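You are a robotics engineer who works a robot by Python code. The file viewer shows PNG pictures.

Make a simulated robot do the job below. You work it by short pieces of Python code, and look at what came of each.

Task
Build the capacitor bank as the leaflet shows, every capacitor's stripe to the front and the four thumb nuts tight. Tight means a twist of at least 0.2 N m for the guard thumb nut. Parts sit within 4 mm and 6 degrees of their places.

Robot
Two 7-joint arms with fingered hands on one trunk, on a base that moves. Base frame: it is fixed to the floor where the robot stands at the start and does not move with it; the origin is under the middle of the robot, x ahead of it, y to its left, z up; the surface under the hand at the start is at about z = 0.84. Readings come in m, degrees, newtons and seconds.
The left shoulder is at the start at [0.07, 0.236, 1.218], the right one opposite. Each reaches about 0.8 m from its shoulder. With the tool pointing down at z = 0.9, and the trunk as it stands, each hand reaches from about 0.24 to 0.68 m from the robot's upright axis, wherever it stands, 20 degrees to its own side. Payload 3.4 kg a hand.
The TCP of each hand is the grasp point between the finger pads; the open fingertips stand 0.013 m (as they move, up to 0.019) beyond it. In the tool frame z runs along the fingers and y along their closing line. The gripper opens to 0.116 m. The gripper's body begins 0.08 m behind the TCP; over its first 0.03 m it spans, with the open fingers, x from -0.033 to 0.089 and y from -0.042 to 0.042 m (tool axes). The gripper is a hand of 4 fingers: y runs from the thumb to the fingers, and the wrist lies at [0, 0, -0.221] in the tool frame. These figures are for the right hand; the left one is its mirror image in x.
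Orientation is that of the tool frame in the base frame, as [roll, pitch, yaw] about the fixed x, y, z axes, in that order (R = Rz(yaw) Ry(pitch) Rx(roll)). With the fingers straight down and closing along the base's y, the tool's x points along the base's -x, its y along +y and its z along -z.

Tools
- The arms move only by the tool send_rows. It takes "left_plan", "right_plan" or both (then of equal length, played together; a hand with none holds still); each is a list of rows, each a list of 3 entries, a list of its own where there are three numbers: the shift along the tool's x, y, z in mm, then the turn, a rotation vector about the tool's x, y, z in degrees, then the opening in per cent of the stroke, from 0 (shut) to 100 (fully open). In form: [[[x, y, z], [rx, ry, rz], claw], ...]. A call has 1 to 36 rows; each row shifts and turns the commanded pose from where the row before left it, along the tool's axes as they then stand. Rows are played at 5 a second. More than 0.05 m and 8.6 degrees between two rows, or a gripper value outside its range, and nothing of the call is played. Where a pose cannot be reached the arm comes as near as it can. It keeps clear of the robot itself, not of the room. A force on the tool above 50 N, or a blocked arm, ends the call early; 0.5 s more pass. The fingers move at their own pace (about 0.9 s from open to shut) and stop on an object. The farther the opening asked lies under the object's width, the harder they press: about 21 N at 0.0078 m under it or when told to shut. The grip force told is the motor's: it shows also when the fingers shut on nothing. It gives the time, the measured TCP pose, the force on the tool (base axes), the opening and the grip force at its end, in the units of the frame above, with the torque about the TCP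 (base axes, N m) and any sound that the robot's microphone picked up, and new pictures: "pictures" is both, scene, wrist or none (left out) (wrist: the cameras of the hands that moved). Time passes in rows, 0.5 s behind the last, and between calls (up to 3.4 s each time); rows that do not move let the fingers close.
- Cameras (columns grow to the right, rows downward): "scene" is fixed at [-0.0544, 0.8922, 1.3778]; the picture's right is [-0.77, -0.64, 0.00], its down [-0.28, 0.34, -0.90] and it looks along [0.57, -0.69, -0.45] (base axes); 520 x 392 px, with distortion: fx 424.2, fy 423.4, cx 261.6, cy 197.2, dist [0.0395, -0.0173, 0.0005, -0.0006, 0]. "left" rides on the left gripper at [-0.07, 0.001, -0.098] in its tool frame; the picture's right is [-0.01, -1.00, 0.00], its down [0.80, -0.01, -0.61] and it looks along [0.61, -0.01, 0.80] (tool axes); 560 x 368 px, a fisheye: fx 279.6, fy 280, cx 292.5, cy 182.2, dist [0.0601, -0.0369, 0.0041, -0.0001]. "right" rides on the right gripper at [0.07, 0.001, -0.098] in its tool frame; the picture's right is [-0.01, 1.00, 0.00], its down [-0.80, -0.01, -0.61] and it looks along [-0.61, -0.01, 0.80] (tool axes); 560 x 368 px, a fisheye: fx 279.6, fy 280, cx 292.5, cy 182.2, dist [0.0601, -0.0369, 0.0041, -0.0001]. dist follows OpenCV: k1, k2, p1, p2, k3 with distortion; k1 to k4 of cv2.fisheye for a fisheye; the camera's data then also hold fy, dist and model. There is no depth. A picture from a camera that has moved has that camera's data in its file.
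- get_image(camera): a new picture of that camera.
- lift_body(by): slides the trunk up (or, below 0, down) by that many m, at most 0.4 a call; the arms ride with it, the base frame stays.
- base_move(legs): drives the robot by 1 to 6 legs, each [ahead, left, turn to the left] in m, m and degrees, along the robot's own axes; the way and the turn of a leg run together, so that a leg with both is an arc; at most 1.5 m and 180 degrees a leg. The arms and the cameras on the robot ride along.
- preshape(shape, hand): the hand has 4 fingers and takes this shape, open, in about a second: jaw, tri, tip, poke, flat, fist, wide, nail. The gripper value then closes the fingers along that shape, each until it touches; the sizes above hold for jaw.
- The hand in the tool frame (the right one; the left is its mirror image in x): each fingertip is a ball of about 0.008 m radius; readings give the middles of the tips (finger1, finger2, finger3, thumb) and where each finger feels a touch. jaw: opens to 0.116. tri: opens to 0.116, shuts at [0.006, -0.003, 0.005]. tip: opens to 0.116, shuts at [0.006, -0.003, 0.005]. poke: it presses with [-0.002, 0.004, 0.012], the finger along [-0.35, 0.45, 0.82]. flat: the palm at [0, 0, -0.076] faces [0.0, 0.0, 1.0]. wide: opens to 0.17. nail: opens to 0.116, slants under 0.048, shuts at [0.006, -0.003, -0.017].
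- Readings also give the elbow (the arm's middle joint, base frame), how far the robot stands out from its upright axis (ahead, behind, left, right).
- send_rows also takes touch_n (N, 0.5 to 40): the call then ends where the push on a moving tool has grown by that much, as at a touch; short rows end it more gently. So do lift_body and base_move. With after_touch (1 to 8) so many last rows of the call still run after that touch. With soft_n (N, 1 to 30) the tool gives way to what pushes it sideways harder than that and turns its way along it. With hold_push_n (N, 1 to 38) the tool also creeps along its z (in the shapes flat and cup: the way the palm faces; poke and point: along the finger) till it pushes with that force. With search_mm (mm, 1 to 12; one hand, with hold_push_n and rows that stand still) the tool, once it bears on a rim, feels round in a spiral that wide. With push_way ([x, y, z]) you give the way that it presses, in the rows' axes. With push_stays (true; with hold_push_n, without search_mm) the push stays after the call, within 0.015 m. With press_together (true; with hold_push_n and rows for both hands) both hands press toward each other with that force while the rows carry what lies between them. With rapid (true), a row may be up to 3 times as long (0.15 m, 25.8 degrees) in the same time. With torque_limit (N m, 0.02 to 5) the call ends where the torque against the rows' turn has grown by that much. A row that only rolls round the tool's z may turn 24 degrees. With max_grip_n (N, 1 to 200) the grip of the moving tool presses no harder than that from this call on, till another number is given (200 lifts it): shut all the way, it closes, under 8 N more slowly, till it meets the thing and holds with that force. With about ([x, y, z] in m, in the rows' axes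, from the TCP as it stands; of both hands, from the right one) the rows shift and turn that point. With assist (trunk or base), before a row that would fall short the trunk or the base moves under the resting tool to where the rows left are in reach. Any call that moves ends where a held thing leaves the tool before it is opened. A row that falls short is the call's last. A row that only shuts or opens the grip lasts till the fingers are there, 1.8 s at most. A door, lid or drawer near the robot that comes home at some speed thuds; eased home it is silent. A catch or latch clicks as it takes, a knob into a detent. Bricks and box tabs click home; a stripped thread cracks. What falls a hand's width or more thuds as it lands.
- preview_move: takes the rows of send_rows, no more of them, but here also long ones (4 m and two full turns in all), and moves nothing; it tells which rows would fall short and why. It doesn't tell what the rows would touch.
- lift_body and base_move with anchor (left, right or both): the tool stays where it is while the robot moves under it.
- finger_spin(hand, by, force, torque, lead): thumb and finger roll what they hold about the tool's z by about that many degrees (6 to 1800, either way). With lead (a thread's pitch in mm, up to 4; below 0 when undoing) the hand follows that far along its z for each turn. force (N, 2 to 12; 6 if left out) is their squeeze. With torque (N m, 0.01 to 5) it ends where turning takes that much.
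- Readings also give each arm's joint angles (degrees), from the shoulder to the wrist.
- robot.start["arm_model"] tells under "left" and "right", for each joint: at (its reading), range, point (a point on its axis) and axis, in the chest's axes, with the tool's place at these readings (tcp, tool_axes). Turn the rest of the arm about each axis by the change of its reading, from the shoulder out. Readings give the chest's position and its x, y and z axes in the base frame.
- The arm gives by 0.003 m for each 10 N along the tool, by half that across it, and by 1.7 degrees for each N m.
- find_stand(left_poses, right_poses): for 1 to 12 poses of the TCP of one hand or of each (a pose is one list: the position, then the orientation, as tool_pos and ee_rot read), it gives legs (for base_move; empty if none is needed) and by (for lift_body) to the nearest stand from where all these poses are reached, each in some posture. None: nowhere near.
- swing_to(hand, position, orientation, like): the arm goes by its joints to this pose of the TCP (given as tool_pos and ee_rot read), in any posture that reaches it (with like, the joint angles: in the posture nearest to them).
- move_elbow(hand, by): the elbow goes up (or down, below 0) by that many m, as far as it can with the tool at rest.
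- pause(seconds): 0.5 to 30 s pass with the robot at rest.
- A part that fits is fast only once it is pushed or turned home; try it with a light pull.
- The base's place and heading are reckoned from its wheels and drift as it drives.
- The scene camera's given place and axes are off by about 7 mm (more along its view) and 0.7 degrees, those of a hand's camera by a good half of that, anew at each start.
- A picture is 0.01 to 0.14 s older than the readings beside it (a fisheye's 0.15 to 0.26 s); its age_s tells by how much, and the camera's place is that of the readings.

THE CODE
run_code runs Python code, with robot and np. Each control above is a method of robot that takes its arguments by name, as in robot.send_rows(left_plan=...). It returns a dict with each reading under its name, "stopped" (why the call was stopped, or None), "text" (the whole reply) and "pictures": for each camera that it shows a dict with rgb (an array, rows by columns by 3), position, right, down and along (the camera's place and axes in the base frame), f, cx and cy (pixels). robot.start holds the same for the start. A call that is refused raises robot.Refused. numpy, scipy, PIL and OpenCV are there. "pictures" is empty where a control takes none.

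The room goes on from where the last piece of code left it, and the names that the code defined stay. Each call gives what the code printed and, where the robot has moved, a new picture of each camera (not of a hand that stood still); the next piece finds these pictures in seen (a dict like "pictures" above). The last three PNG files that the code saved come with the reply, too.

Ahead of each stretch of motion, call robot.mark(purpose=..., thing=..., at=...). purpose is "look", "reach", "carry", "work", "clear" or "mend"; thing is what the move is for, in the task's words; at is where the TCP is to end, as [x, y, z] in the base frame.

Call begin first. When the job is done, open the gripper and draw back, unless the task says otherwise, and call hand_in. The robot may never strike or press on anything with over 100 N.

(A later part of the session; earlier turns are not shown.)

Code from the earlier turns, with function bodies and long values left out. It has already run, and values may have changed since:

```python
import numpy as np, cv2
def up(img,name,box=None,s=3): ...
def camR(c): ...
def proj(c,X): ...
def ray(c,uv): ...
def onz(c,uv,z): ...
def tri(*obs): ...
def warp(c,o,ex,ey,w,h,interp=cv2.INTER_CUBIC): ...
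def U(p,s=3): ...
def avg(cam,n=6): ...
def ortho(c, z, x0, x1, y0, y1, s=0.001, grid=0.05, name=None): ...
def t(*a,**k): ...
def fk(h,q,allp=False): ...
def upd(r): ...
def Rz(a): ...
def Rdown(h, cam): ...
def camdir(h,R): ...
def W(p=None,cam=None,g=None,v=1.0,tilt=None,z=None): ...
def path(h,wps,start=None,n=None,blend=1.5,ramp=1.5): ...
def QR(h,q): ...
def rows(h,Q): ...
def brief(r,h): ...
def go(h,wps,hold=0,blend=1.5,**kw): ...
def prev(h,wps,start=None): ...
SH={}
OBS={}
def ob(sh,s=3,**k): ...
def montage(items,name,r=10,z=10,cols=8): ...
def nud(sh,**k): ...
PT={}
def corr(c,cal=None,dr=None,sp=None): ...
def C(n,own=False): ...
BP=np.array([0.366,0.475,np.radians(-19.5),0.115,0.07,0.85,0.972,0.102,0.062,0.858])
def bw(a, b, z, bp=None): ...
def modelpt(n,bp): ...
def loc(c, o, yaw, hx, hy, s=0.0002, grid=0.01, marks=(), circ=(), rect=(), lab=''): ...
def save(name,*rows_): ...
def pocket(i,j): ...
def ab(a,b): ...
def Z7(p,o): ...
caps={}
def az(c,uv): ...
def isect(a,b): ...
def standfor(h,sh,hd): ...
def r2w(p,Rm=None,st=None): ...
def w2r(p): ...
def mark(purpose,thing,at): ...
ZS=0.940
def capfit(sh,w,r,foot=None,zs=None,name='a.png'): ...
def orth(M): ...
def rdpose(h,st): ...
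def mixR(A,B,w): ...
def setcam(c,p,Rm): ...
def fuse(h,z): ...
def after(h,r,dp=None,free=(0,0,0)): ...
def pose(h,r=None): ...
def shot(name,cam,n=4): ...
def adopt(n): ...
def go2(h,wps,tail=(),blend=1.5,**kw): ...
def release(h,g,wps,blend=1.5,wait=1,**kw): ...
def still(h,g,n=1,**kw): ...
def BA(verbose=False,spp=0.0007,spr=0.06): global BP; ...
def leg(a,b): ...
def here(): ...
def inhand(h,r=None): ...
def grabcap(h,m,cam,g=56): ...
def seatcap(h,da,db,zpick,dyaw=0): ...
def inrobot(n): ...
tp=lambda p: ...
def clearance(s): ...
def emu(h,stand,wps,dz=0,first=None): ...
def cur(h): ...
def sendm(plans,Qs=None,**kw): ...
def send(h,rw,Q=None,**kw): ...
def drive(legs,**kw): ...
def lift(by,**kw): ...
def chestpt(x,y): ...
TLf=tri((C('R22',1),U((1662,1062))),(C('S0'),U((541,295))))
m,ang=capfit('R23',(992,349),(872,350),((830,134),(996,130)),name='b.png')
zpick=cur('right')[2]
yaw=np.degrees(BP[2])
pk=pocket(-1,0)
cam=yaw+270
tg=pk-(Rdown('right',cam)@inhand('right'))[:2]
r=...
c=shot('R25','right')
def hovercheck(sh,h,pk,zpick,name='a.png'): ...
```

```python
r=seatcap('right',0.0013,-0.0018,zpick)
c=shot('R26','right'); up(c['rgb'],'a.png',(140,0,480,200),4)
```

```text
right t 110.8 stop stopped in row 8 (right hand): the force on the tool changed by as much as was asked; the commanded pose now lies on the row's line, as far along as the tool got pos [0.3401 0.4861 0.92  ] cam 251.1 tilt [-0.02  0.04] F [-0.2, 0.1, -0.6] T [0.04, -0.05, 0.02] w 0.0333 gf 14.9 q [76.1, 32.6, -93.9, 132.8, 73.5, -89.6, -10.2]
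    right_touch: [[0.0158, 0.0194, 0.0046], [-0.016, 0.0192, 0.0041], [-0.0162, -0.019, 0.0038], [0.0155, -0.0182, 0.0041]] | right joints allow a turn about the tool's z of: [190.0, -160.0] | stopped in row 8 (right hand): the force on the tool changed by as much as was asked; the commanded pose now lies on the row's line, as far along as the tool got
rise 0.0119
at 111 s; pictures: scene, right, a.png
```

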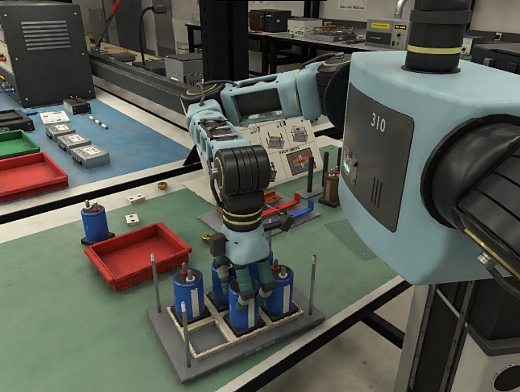

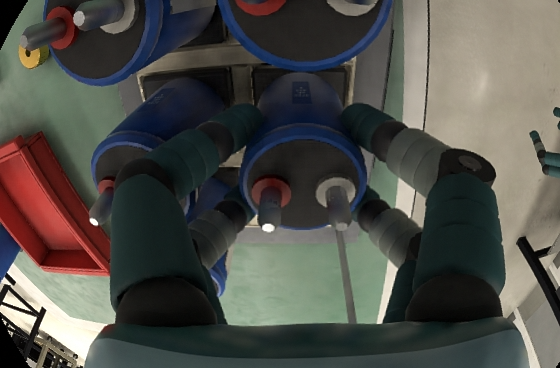

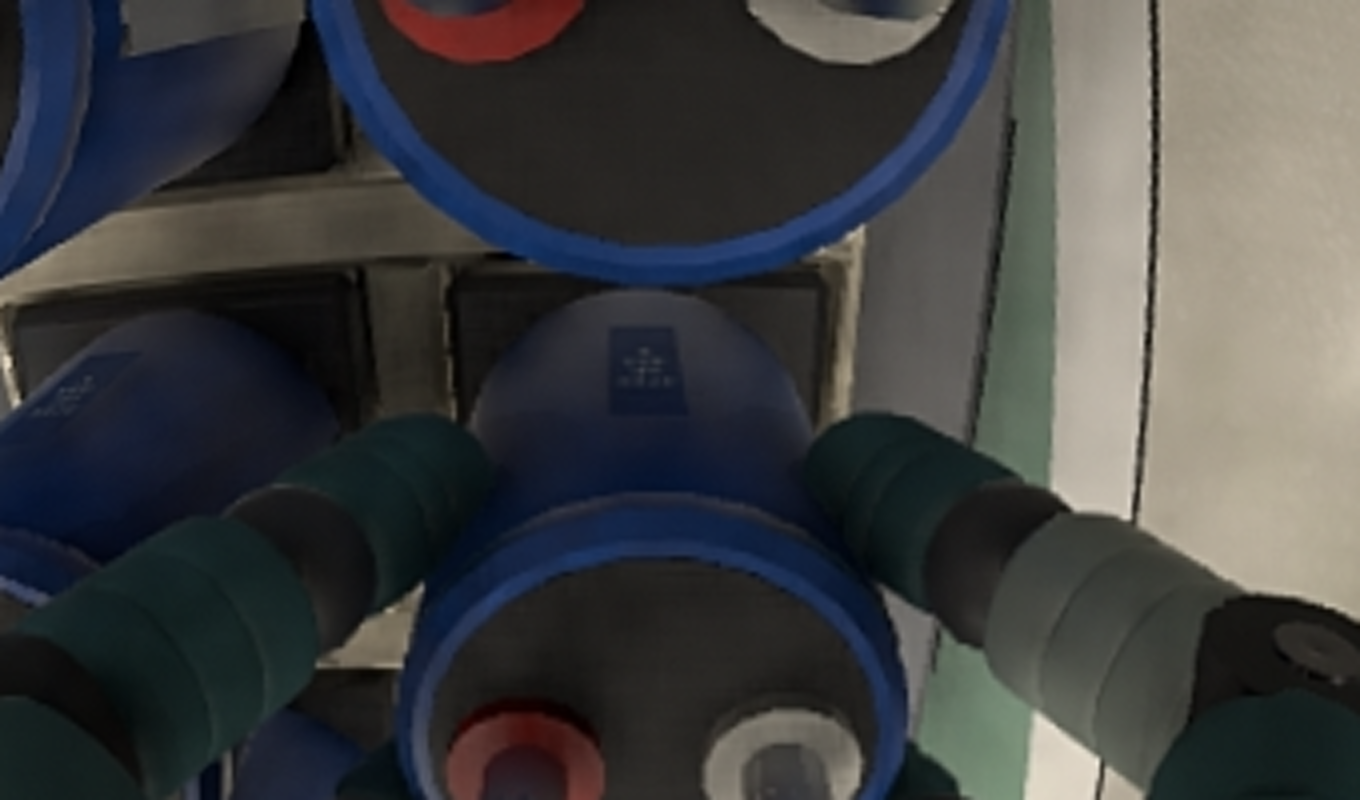

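```python
mark('clear','capacitor 5',[*cur('right')[:2],1.03])
r=release('right',39,[W(z=0.96,v=.5),W(z=1.03)])
mF=caps['F']+[.004,0]
mark('reach','capacitor 6 (front row)',[*mF,0.908])
r=go2('right',[W([.55,.51,1.05],180,55),W([*mF,1.03],105,58),W(z=1.005,v=.5)],blend=2)
c=shot('R27','right'); up(c['rgb'],'a.png')
```

```text
right t 113.3 stop None pos [0.34   0.4856 1.0303] cam 251.1 tilt [0.02 0.06] F [0.3, 0.0, -0.8] T [-0.01, 0.0, -0.01] w 0.0444 gf 0.0 q [85.7, 31.5, -78.2, 134.7, 94.1, -99.3, -7.9]
    right joints allow a turn about the tool's z of: [180.0, -160.0]
right t 118.4 stop None pos [0.7869 0.4966 1.0057] cam 105.1 tilt [ 0.01 -0.06] F [-1.2, -0.1, 0.3] T [-0.01, 0.0, -0.01] w 0.067 gf 0.0 q [84.5, 49.1, -77.2, 61.5, 82.4, -95.7, 46.6]
    right joints allow a turn about the tool's z of: [120.0, -210.0]
at 118 s; pictures: scene, right, a.png
```

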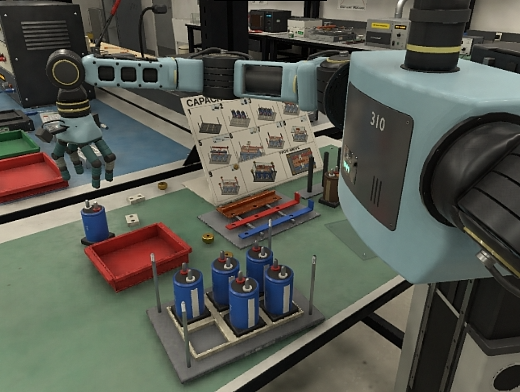

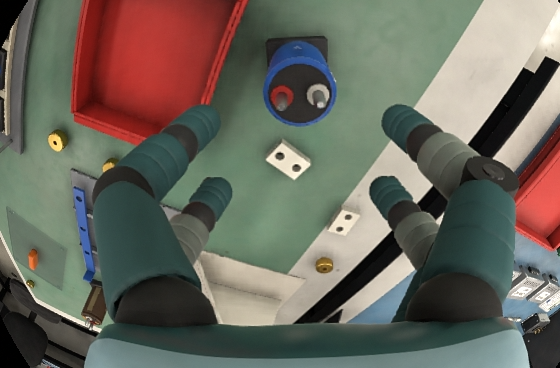

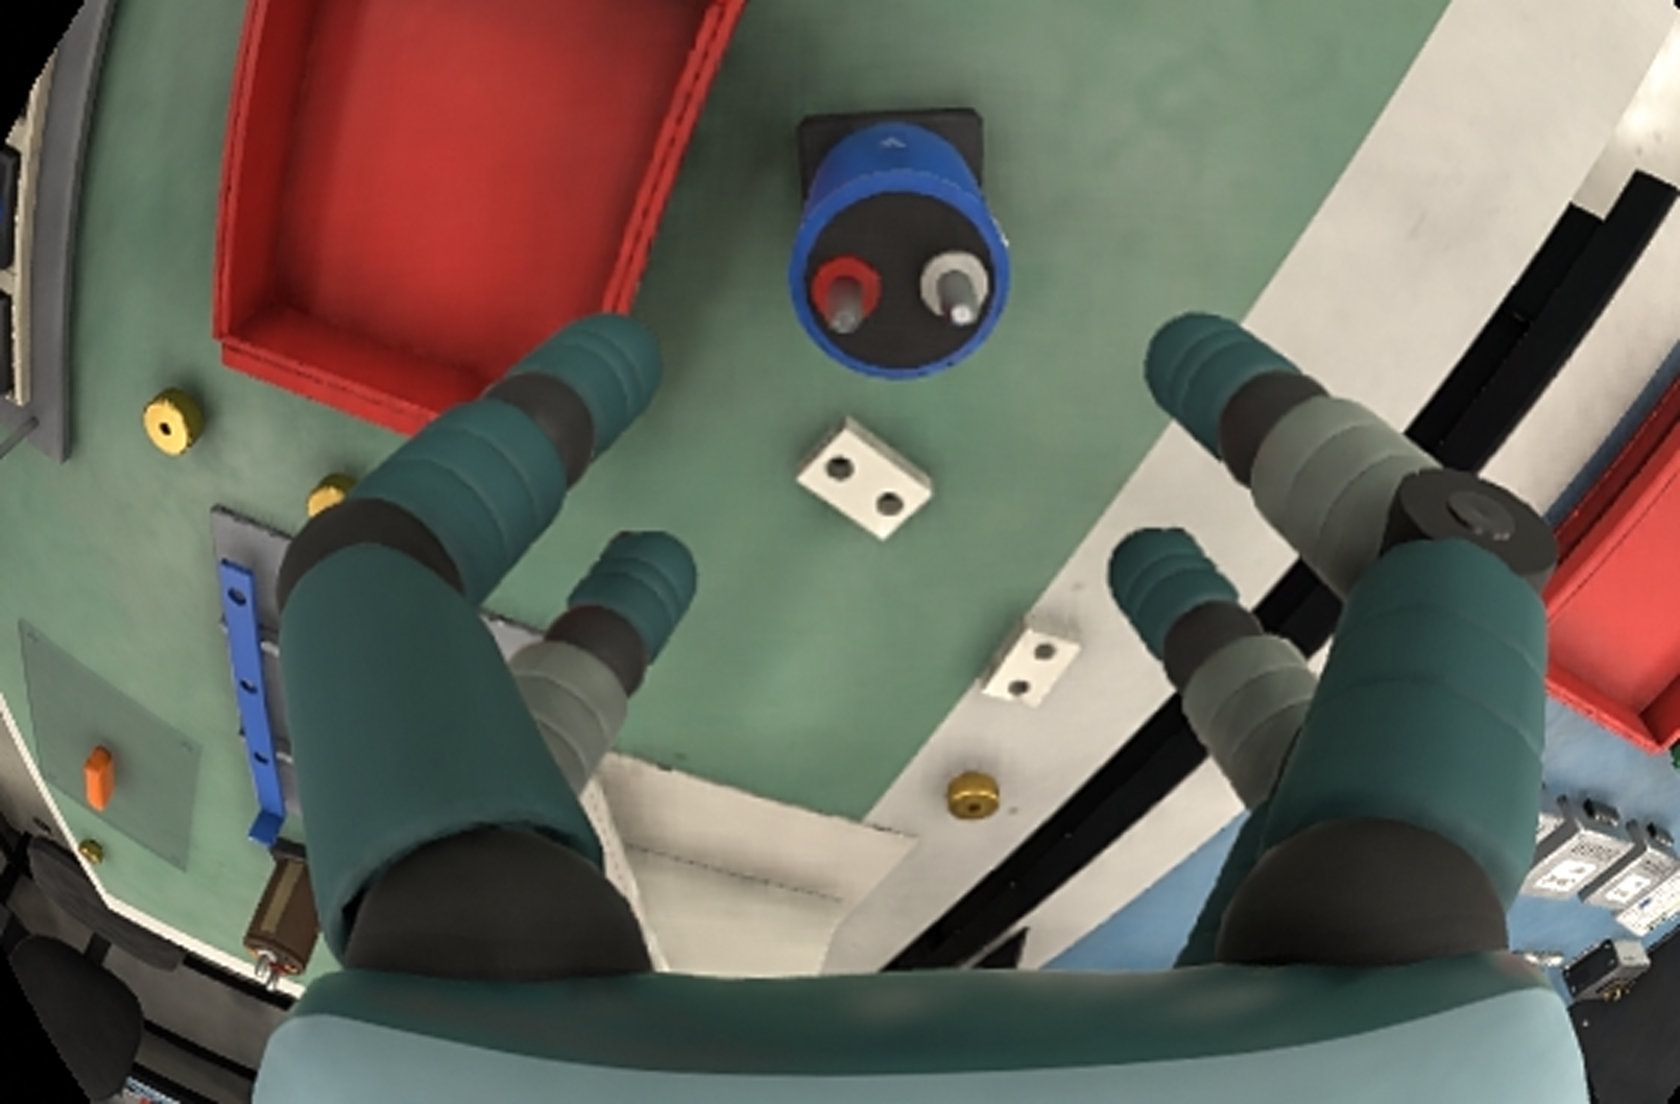

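```python
ob('R27',n1=(165,428),n4=(974,806),Ra1=(839,467),Ra2=(889,503),Rb1=(1044,651),Rb2=(1018,687),b3=(237,596),b2=(248,684),b1=(261,757))
BA(); adopt('R27')
m,ang=capfit('R27',(963,313),(846,321),((807,116),(972,107)),name='b.png')
assert np.linalg.norm(m-mF)<0.009
r=grabcap('right',m,ang+90)
c=shot('R28','right'); zpick=cur('right')[2]
assert len(r.get('right_touch',[]))==4 and 0.028<r['right_grip_width']<0.04
yaw=np.degrees(BP[2]); pk=pocket(-1,1); cam=yaw+270; tg=pk-(Rdown('right',cam)@inhand('right'))[:2]
mark('carry','capacitor 6 to the front left pocket',[*tg,0.919])
r=go2('right',[W(z=.99),W([.70,.51,1.06],135),W([*tg,1.06],cam),W(z=.96,v=.8),W(z=.942,v=.4)],blend=2)
c=shot('R29','right'); up(c['rgb'],'a.png')
```

```text
rms px 0.34 big [(('L0', 'Aw'), [-1.4, 0.4]), (('L4', 'rbBL'), [1.5, 0.2]), (('L6', 'rbBR'), [-0.5, -1.5]), (('L6', 'fFL'), [0.5, 1.6]), (('L6', 'Rb2'), [-1.4, 0.0]), (('L2', 'mid mm'), [0.3, -0.0]), (('R8', 'mid mm'), [0.1, -0.1]), (('R14', 'mid mm'), [-0.0, -0.1])]
left [-2.6 -1.1 -2.6] [-0.22  0.17 -0.1 ] +- [0.3 1.2 1.6] [0.05 0.05 0.06]
right [-3.5  0.9  3.3] [-0.25 -0.12  0.01] +- [0.2 1.2 1.6] [0.05 0.04 0.04]
scene [-9.  -3.1  3.4] [-0.36 -0.68 -0.77] +- [1.2 2.  1.4] [0.06 0.07 0.06]
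BP [0.3719 0.4756] -18.98 [0.1152 0.0699 0.8486 0.9732 0.1032 0.0669 0.8555] +- [0.4 0.4 1.3 0.1 0.1 2.  2.  0.2 0.1 2. ]
stands {1: [-1.37, 0.74, -0.01], 2: [-0.71, 2.83, 0.09], 3: [0.11, 1.48, -0.07]}
{'R23': [0.46, -0.06, -0.62, -0.03, -0.01, 0.01], 'R25': [-0.19, 0.59, -0.19, -0.0, 0.01, -0.01], 'R27': [0.53, -0.56, 0.39, -0.03, -0.02, 0.01]}
middle [0.789  0.4978 0.94  ] stripe 19.0 gap 0.0241
foot 18.0 edge dist 0.0272
right t 122.2 stop None pos [0.7888 0.4981 0.9081] cam 107.9 tilt [-0.05 -0.05] F [-0.1, 0.4, -0.1] T [-0.05, -0.01, -0.01] w 0.0314 gf 15.0 q [75.6, 46.1, -80.4, 56.5, 82.0, -83.8, 42.2]
    right_mean force: [-0.17, -0.08, -0.14] | right_touch: [[0.0146, 0.0191, 0.0055], [-0.0153, 0.0193, 0.0039], [-0.016, -0.0198, 0.0053], [0.0155, -0.0178, 0.0045]] | right joints allow a turn about the tool's z of: [130.0, -210.0]
in hand [-1.1  0.4  0. ] touches 4
right t 128.7 stop None pos [0.3622 0.552  0.942 ] cam 251.0 tilt [-0.02 -0.06] F [0.3, 0.0, -2.4] T [-0.03, 0.0, -0.01] w 0.0314 gf 15.0 q [76.9, 26.8, -88.4, 118.0, 77.5, -91.9, -19.8]
    right_touch: [[0.0157, 0.0187, 0.0042], [-0.016, 0.0191, 0.0035], [-0.016, -0.0194, 0.0039], [0.0159, -0.0183, 0.0035]] | right joints allow a turn about the tool's z of: [200.0, -150.0]
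at 129 s; pictures: scene, right, b.png, a.png
```

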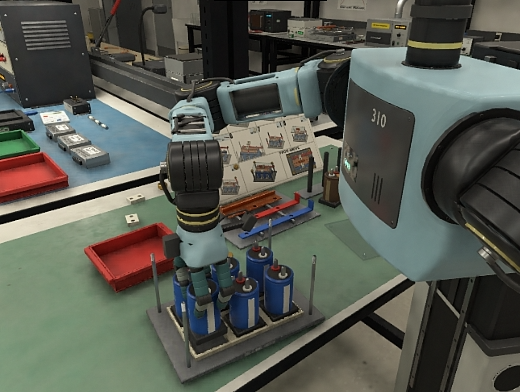

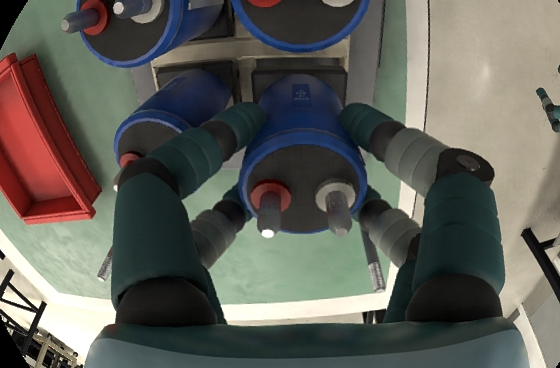

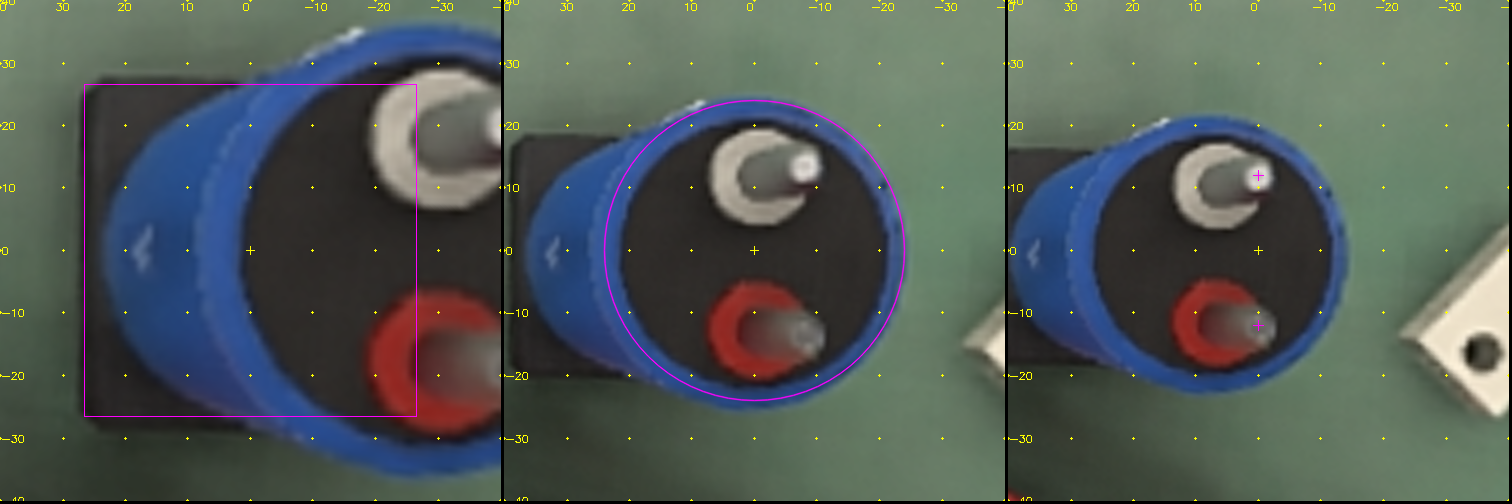

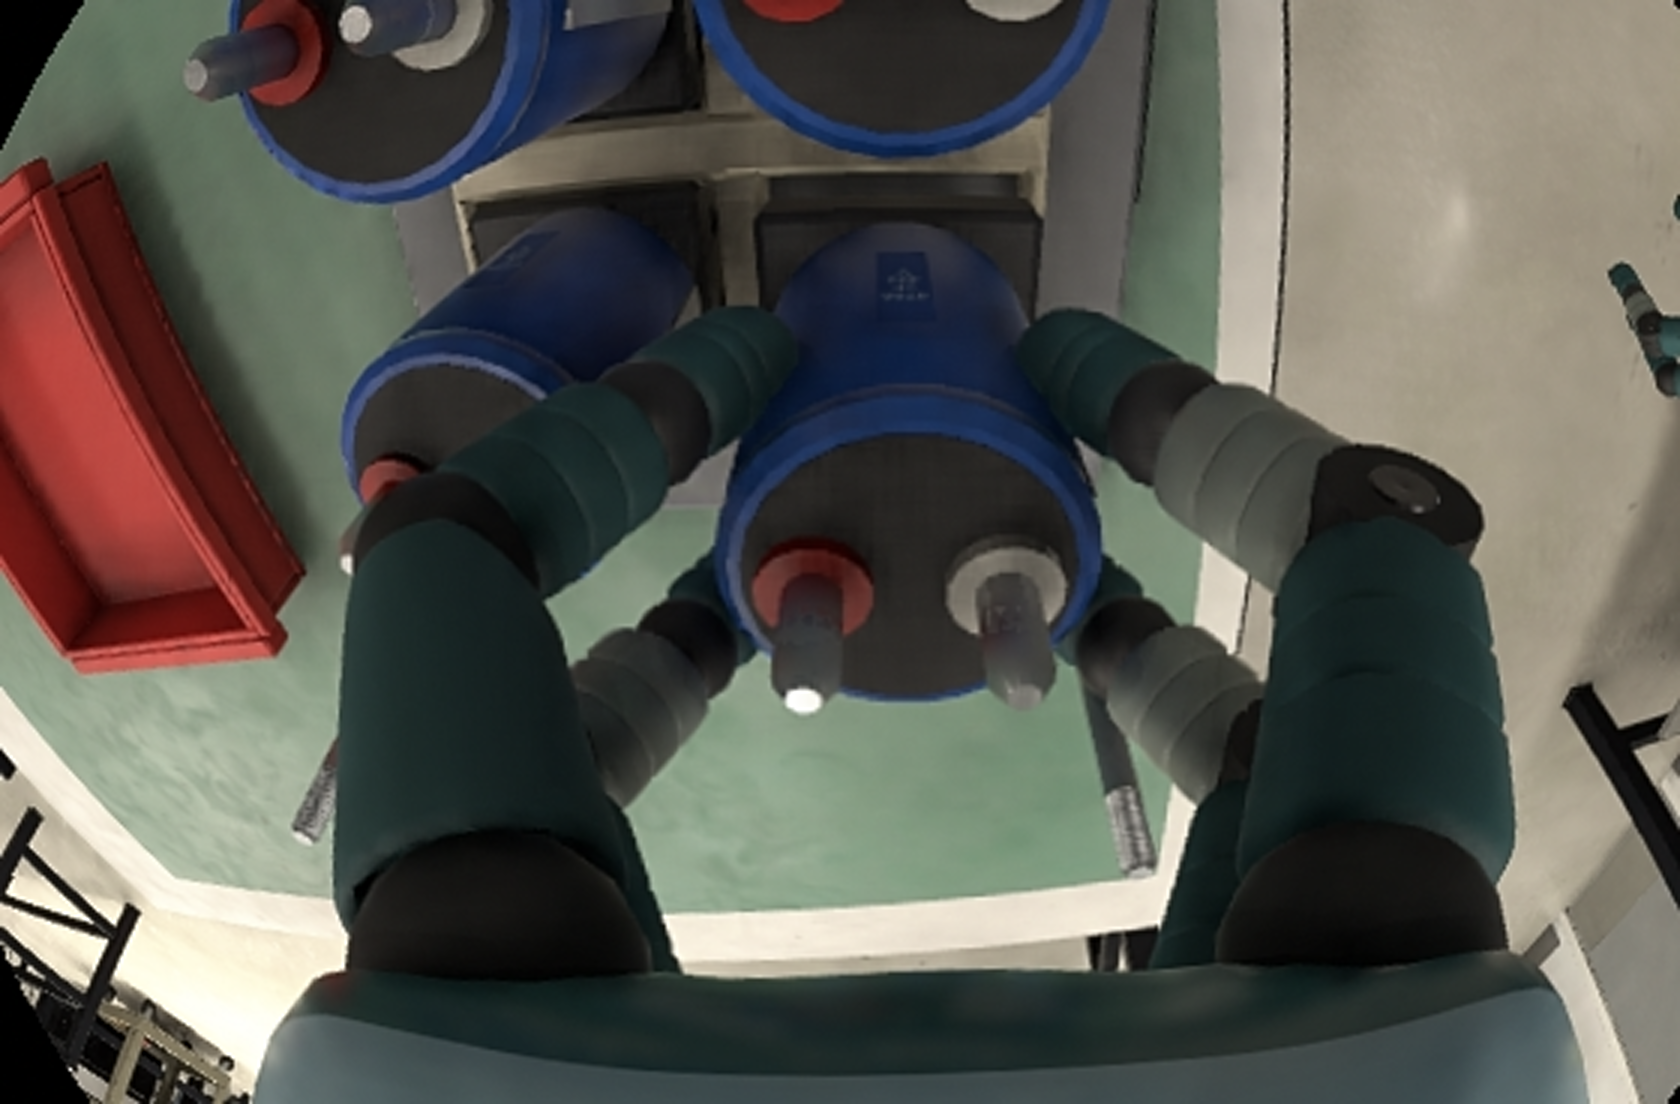

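```python
ob('R29',P2r=(196,77),P2w=(355,23),rtFL=(1139,871),rtBL=(306,835))
BA(); adopt('R29')
hovercheck('R29','right',pocket(-1,1),zpick)
```

```text
rms px 0.34 big [(('L0', 'Aw'), [-1.4, 0.4]), (('L4', 'rbBL'), [1.5, 0.2]), (('L6', 'rbBR'), [-0.5, -1.5]), (('L6', 'fFL'), [0.5, 1.6]), (('L6', 'Rb2'), [-1.4, 0.0]), (('L2', 'mid mm'), [0.3, -0.0]), (('R8', 'mid mm'), [0.2, -0.1]), (('R14', 'mid mm'), [0.0, -0.1])]
left [-2.6 -1.  -2.5] [-0.22  0.17 -0.11] +- [0.3 1.2 1.6] [0.05 0.05 0.06]
right [-3.5  1.   3.3] [-0.25 -0.12 -0.  ] +- [0.2 1.2 1.6] [0.05 0.04 0.04]
scene [-8.8 -3.2  3.5] [-0.36 -0.69 -0.78] +- [1.2 2.  1.4] [0.06 0.07 0.06]
BP [0.3719 0.4756] -18.97 [0.1152 0.0699 0.8486 0.9732 0.1031 0.0668 0.8556] +- [0.4 0.4 1.3 0.1 0.1 2.  2.  0.2 0.1 2. ]
stands {1: [-1.39, 0.77, -0.01], 2: [-0.71, 2.96, 0.08], 3: [-0.06, 1.83, -0.08]}
{'R25': [-0.1, 0.29, -0.06, -0.01, 0.01, -0.01], 'R27': [0.58, -0.64, 0.39, -0.03, -0.02, 0.01], 'R29': [-0.24, 0.72, -0.13, 0.01, -0.0, -0.01]}
axis off a,b mm [-1.2  1.2] cam 269.9293675329195
at 129 s; pictures: a.png
```

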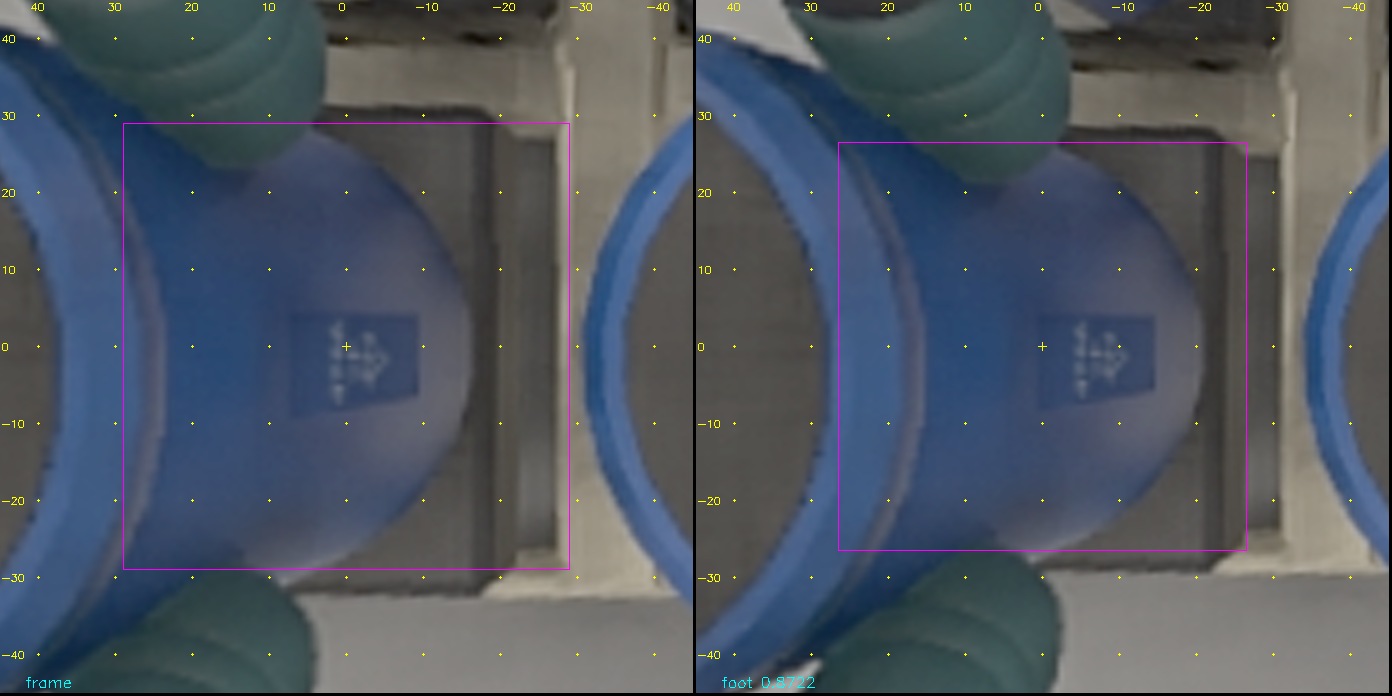

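```python
r=seatcap('right',0.0008,-0.0020,zpick)
c=shot('R30','right'); up(c['rgb'],'a.png',(140,0,480,200),4)
```

```text
right t 131.1 stop stopped in row 9 (right hand): the force on the tool changed by as much as was asked; the commanded pose now lies on the row's line, as far along as the tool got pos [0.362  0.551  0.9192] cam 250.9 tilt [-0.02 -0.06] F [0.3, 1.2, -0.6] T [0.04, -0.01, -0.03] w 0.0316 gf 15.1 q [74.7, 26.8, -90.5, 117.3, 74.2, -89.8, -20.2]
    right_touch: [[0.0161, 0.0195, 0.0043], [-0.0162, 0.0204, 0.0041], [-0.0158, -0.0197, 0.004], [0.0159, -0.0177, 0.0041]] | right joints allow a turn about the tool's z of: [200.0, -150.0] | stopped in row 9 (right hand): the force on the tool changed by as much as was asked; the commanded pose now lies on the row's line, as far along as the tool got
rise 0.0115
at 131 s; pictures: scene, right, a.png
```

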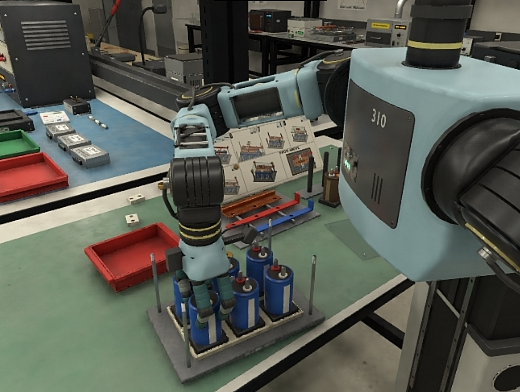

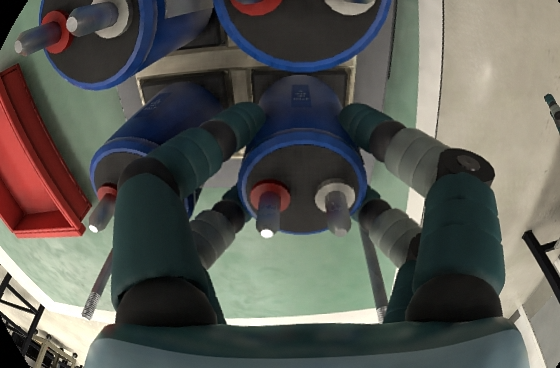

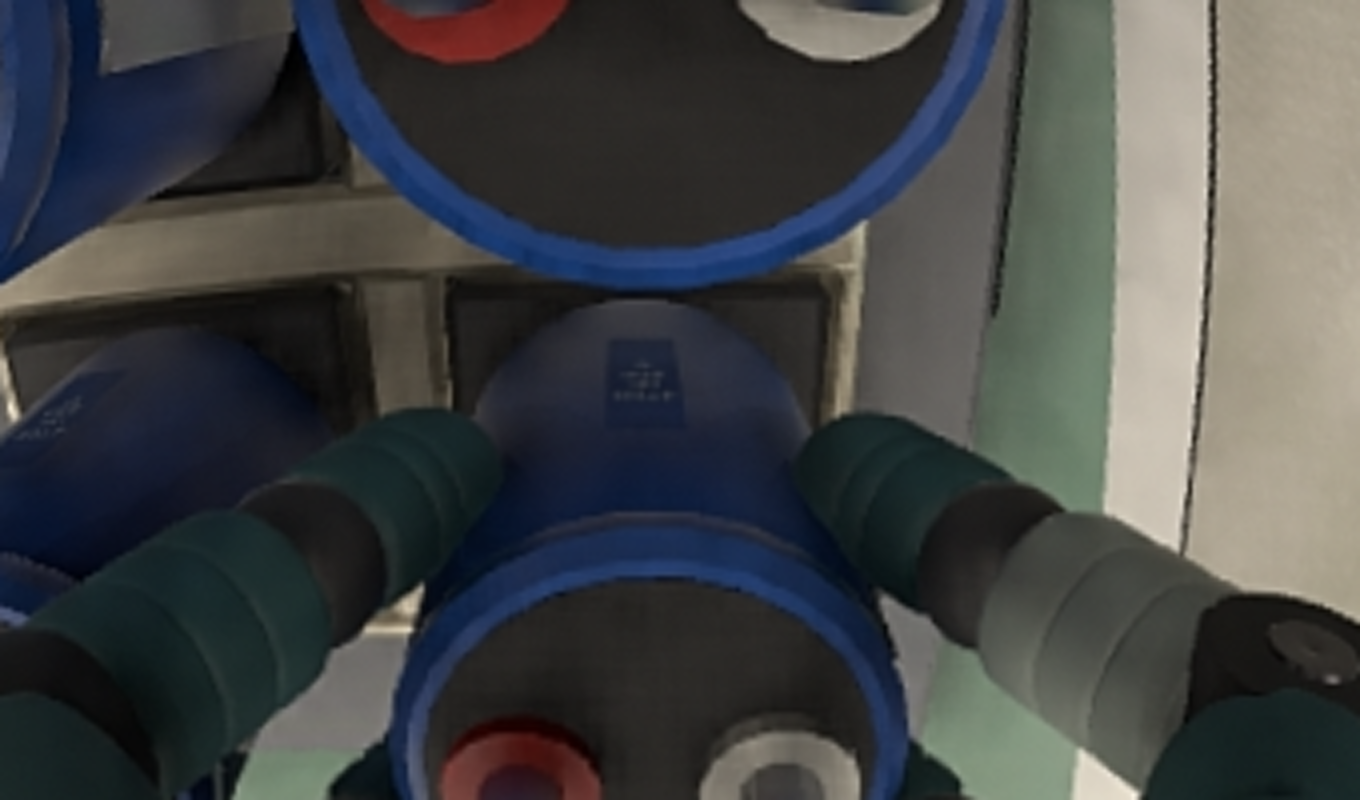

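```python
mark('clear','capacitor 6',[*cur('right')[:2],1.04])
r=release('right',38,[W(z=0.96,v=.5),W(z=1.04)])
c=shot('R31','right'); s=shot('S31','scene')
cc=np.mean([PT['c%d'%i] for i in range(1,7)],0); d=PT['c3']+PT['c6']-PT['c1']-PT['c4']; cy=np.degrees(np.arctan2(d[1],d[0]))-90; print(cc,cy,[np.linalg.norm(PT['c%d'%i]-PT['c%d'%(i+3)]) for i in(1,2,3)])
for k in 'br':
    d=PT[k+'3']-PT[k+'1']; print(k,PT[k+'2'],np.degrees(np.arctan2(d[1],d[0]))-90,np.linalg.norm(d))
save('a.png',loc(C('R6',1),cc+[-.06,0,0],cy,.11,.15,0.0002))
save('b.png',[loc(C('R23',1),cc+[0,.07,0],cy,.04,.04,0.00015),loc(C('R21',1),cc+[0,.07,0],cy,.04,.04,0.00015),loc(C('L1',1),cc+[0,.07,0],cy,.04,.04,0.00015)],[cv2.resize(SH['R23']['rgb'][95:175,95:175],None,fx=7,fy=7,interpolation=cv2.INTER_CUBIC),cv2.resize(SH['S31']['rgb'][180:260,205:325],None,fx=7,fy=7,interpolation=cv2.INTER_CUBIC)])
up(c['rgb'],'c.png')
```

```text
right t 133.8 stop None pos [0.3619 0.5508 1.0402] cam 250.9 tilt [-0.02 -0.06] F [0.6, 0.1, -0.1] T [-0.05, 0.02, -0.02] w 0.0454 gf 0.1 q [84.6, 25.8, -77.1, 119.1, 90.7, -101.7, -17.9]
    right joints allow a turn about the tool's z of: [190.0, -150.0]
[0.62784678 0.15113369 0.85591565] -10.022008648003492 [np.float64(0.04330999140917973), np.float64(0.04360824388804147), np.float64(0.04375699130727514)]
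b [0.51485471 0.20377061 0.85642558] -10.836450841684552 0.14010309052030415
r [0.56605452 0.19391975 0.85643483] -10.802142302907669 0.14071082063139317
at 134 s; pictures: scene, right, a.png, b.png, c.png
```

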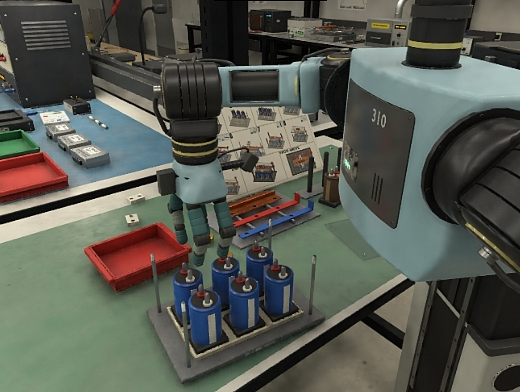

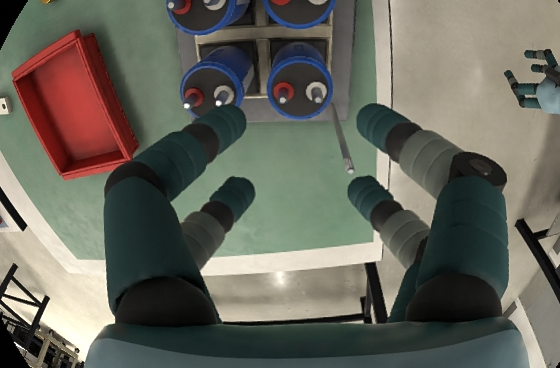

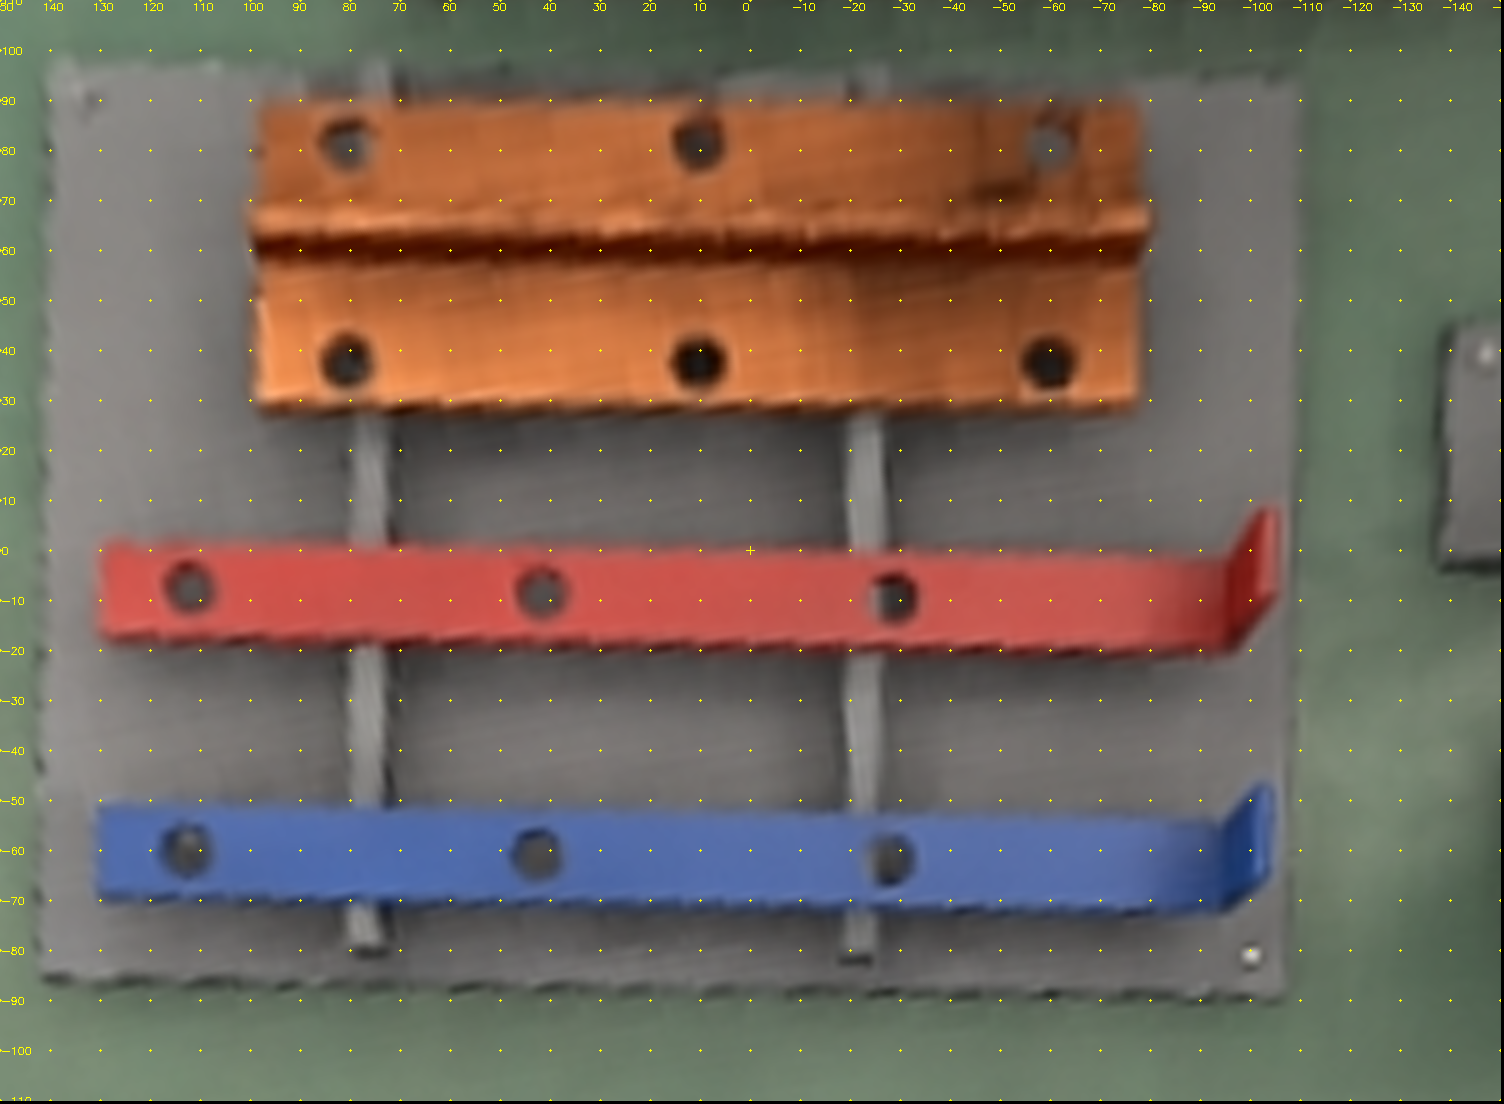

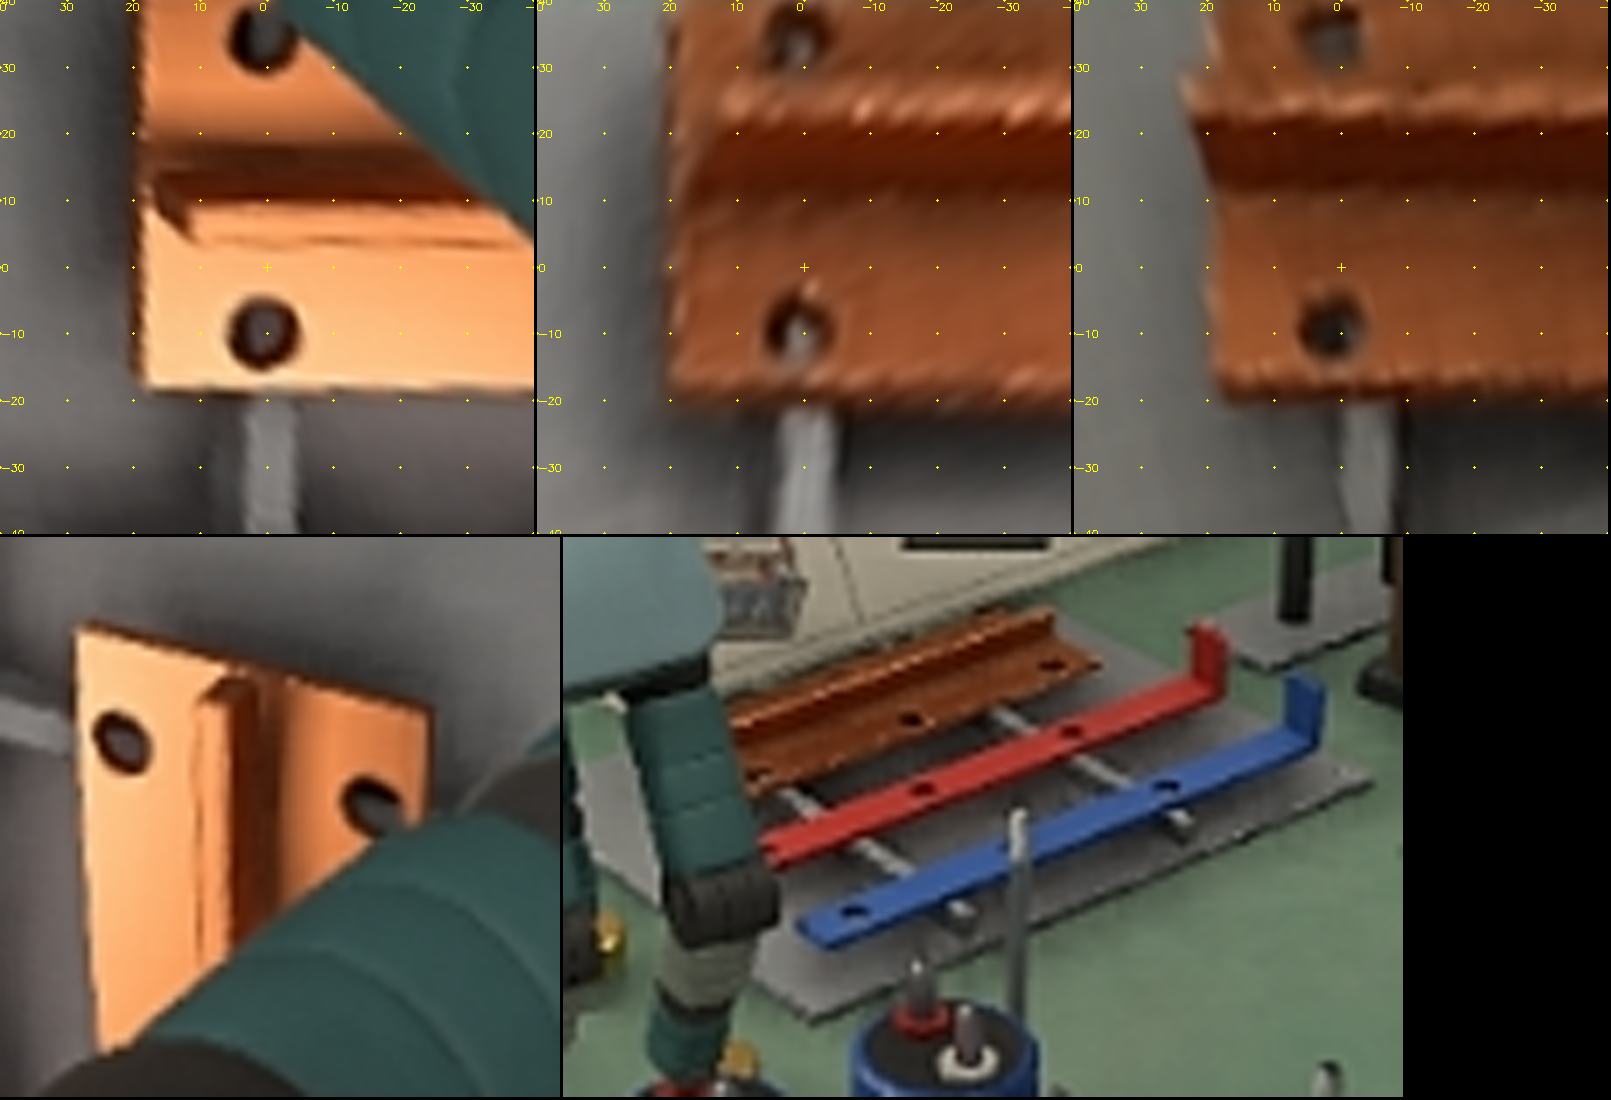

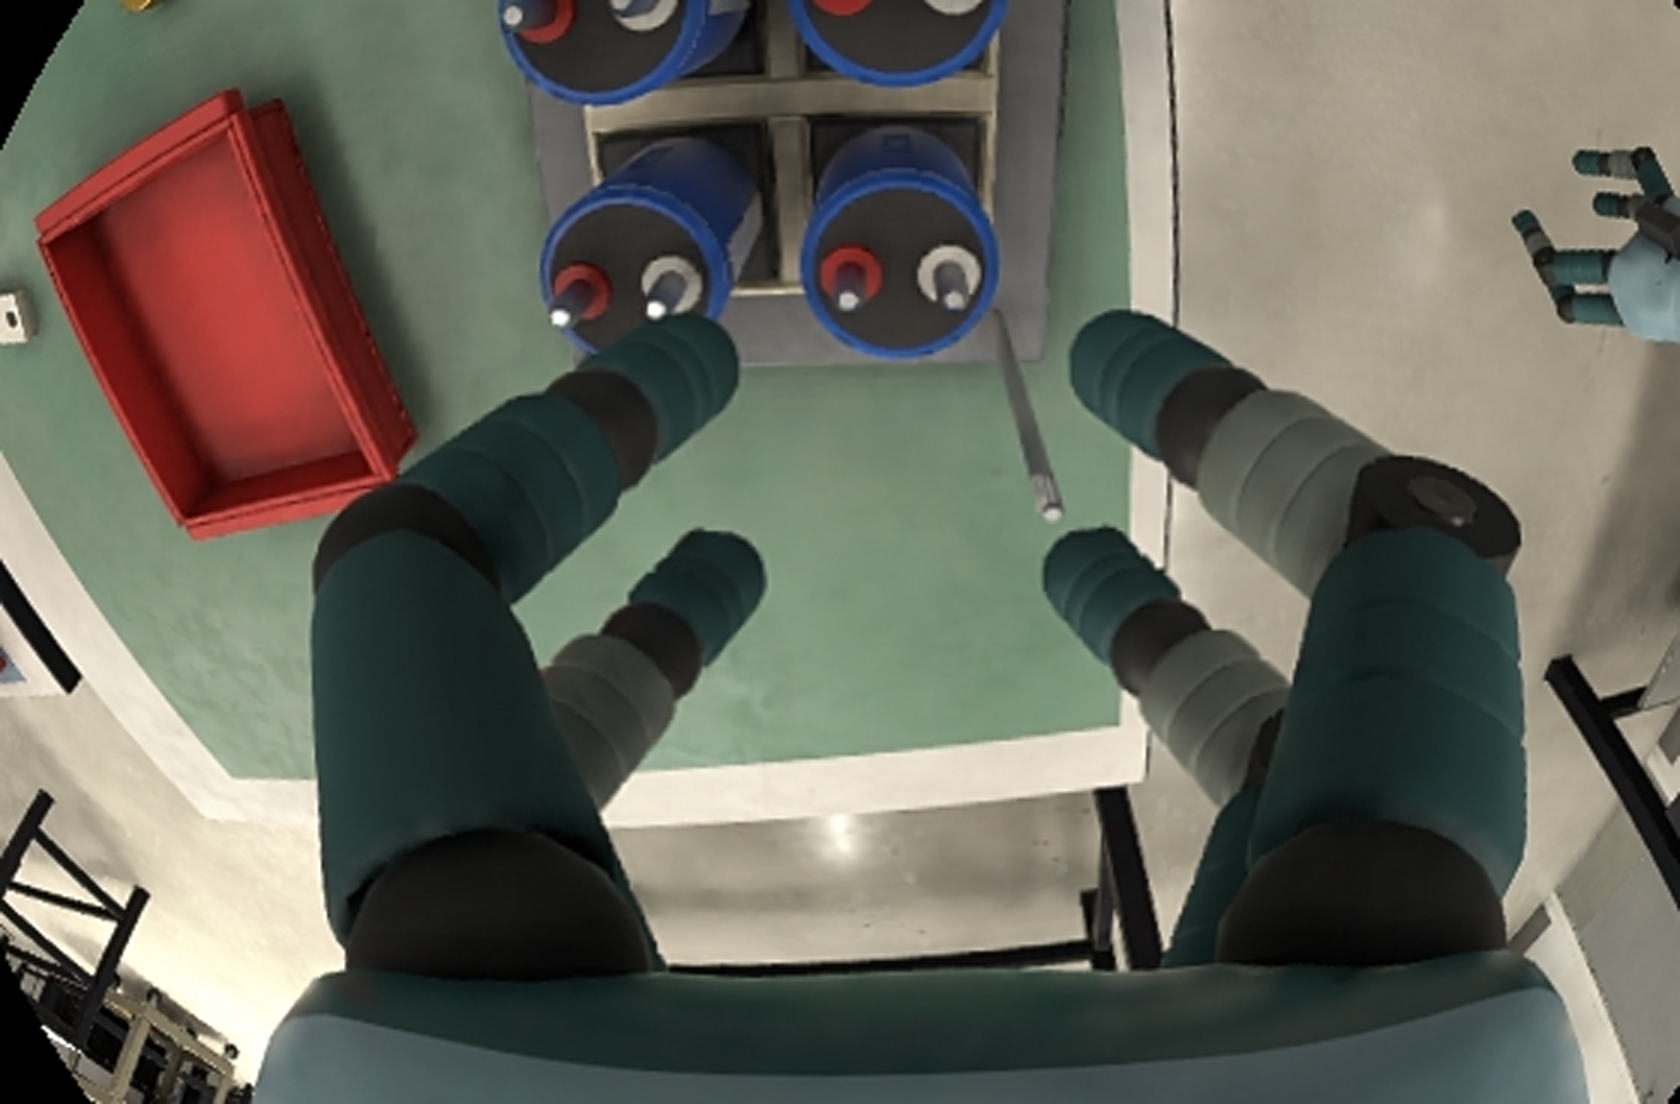

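```python
ob('R31',P1r=(561,317),P1w=(655,309),P6r=(848,300),P6w=(954,299),P2r=(512,14),rtFL=(1053,514))
ob('S31',1,P6w=(203.5,296),P6r=(197,287.5),P5w=(245.5,280.5),P5r=(239,273))
for n in('P6w','P6r','P5w','P5r'): OBS.pop(('S31',n))
BA(); adopt('R31')
mark('reach','copper link',[*cc[:2],0.869])
wp=[W([.53,.46,1.04],255,25),W([.61,.28,1.0],259,18),W([*cc[:2],.96],cy+270),W(z=.915,v=.5)]
prev('right',wp+[W(z=.868),W(z=.95),W([.61,.28,1.02],257),W([.53,.45,1.02],254),W([*BP[:2],1.02],251),W(z=.95)])
r=go2('right',wp,blend=2); print(r['right_elbow'])
c=shot('R32','right'); up(c['rgb'],'a.png')
```

```text
rms px 0.34 big [(('L0', 'Aw'), [-1.4, 0.4]), (('L4', 'rbBL'), [1.5, 0.2]), (('L6', 'rbBR'), [-0.4, -1.5]), (('L6', 'fFL'), [0.5, 1.6]), (('L6', 'Rb2'), [-1.4, 0.0]), (('L2', 'mid mm'), [0.3, -0.0]), (('R8', 'mid mm'), [0.1, -0.1]), (('R14', 'mid mm'), [0.0, -0.1])]
left [-2.6 -1.  -2.6] [-0.22  0.17 -0.11] +- [0.3 1.2 1.6] [0.05 0.05 0.06]
right [-3.5  0.9  3.4] [-0.25 -0.12 -0.  ] +- [0.2 1.2 1.6] [0.05 0.04 0.04]
scene [-8.8 -3.2  3.4] [-0.36 -0.69 -0.77] +- [1.2 2.  1.4] [0.06 0.07 0.06]
BP [0.3719 0.4756] -18.97 [0.1152 0.0699 0.8486 0.9732 0.1032 0.0669 0.8556] +- [0.4 0.4 1.3 0.1 0.1 2.  2.  0.2 0.1 2. ]
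stands {1: [-1.4, 0.8, -0.01], 2: [-0.7, 2.96, 0.08], 3: [-0.06, 1.93, -0.08]}
{'R27': [0.58, -0.67, 0.43, -0.04, -0.02, 0.01], 'R29': [-0.35, 0.65, -0.01, 0.01, -0.0, -0.01], 'R31': [0.18, 0.2, -0.97, -0.01, 0.0, -0.0]}
31 rows: every row is in reach
right fingertips at the last pose, as now bent (base frame): [[0.336, 0.466, 0.946], [0.349, 0.502, 0.946], [0.406, 0.482, 0.946], [0.394, 0.447, 0.946]]
right t 138.2 stop None pos [0.6277 0.1512 0.9151] cam 260.0 tilt [-0.03  0.01] F [1.1, 0.8, 0.4] T [-0.03, 0.03, 0.0] w 0.0208 gf 0.0 q [69.7, 127.9, -95.6, 129.2, 86.0, -65.5, -118.3]
    right joints allow a turn about the tool's z of: [290.0, -50.0]
[0.4366, -0.0481, 1.2623]
at 138 s; pictures: scene, right, a.png
```

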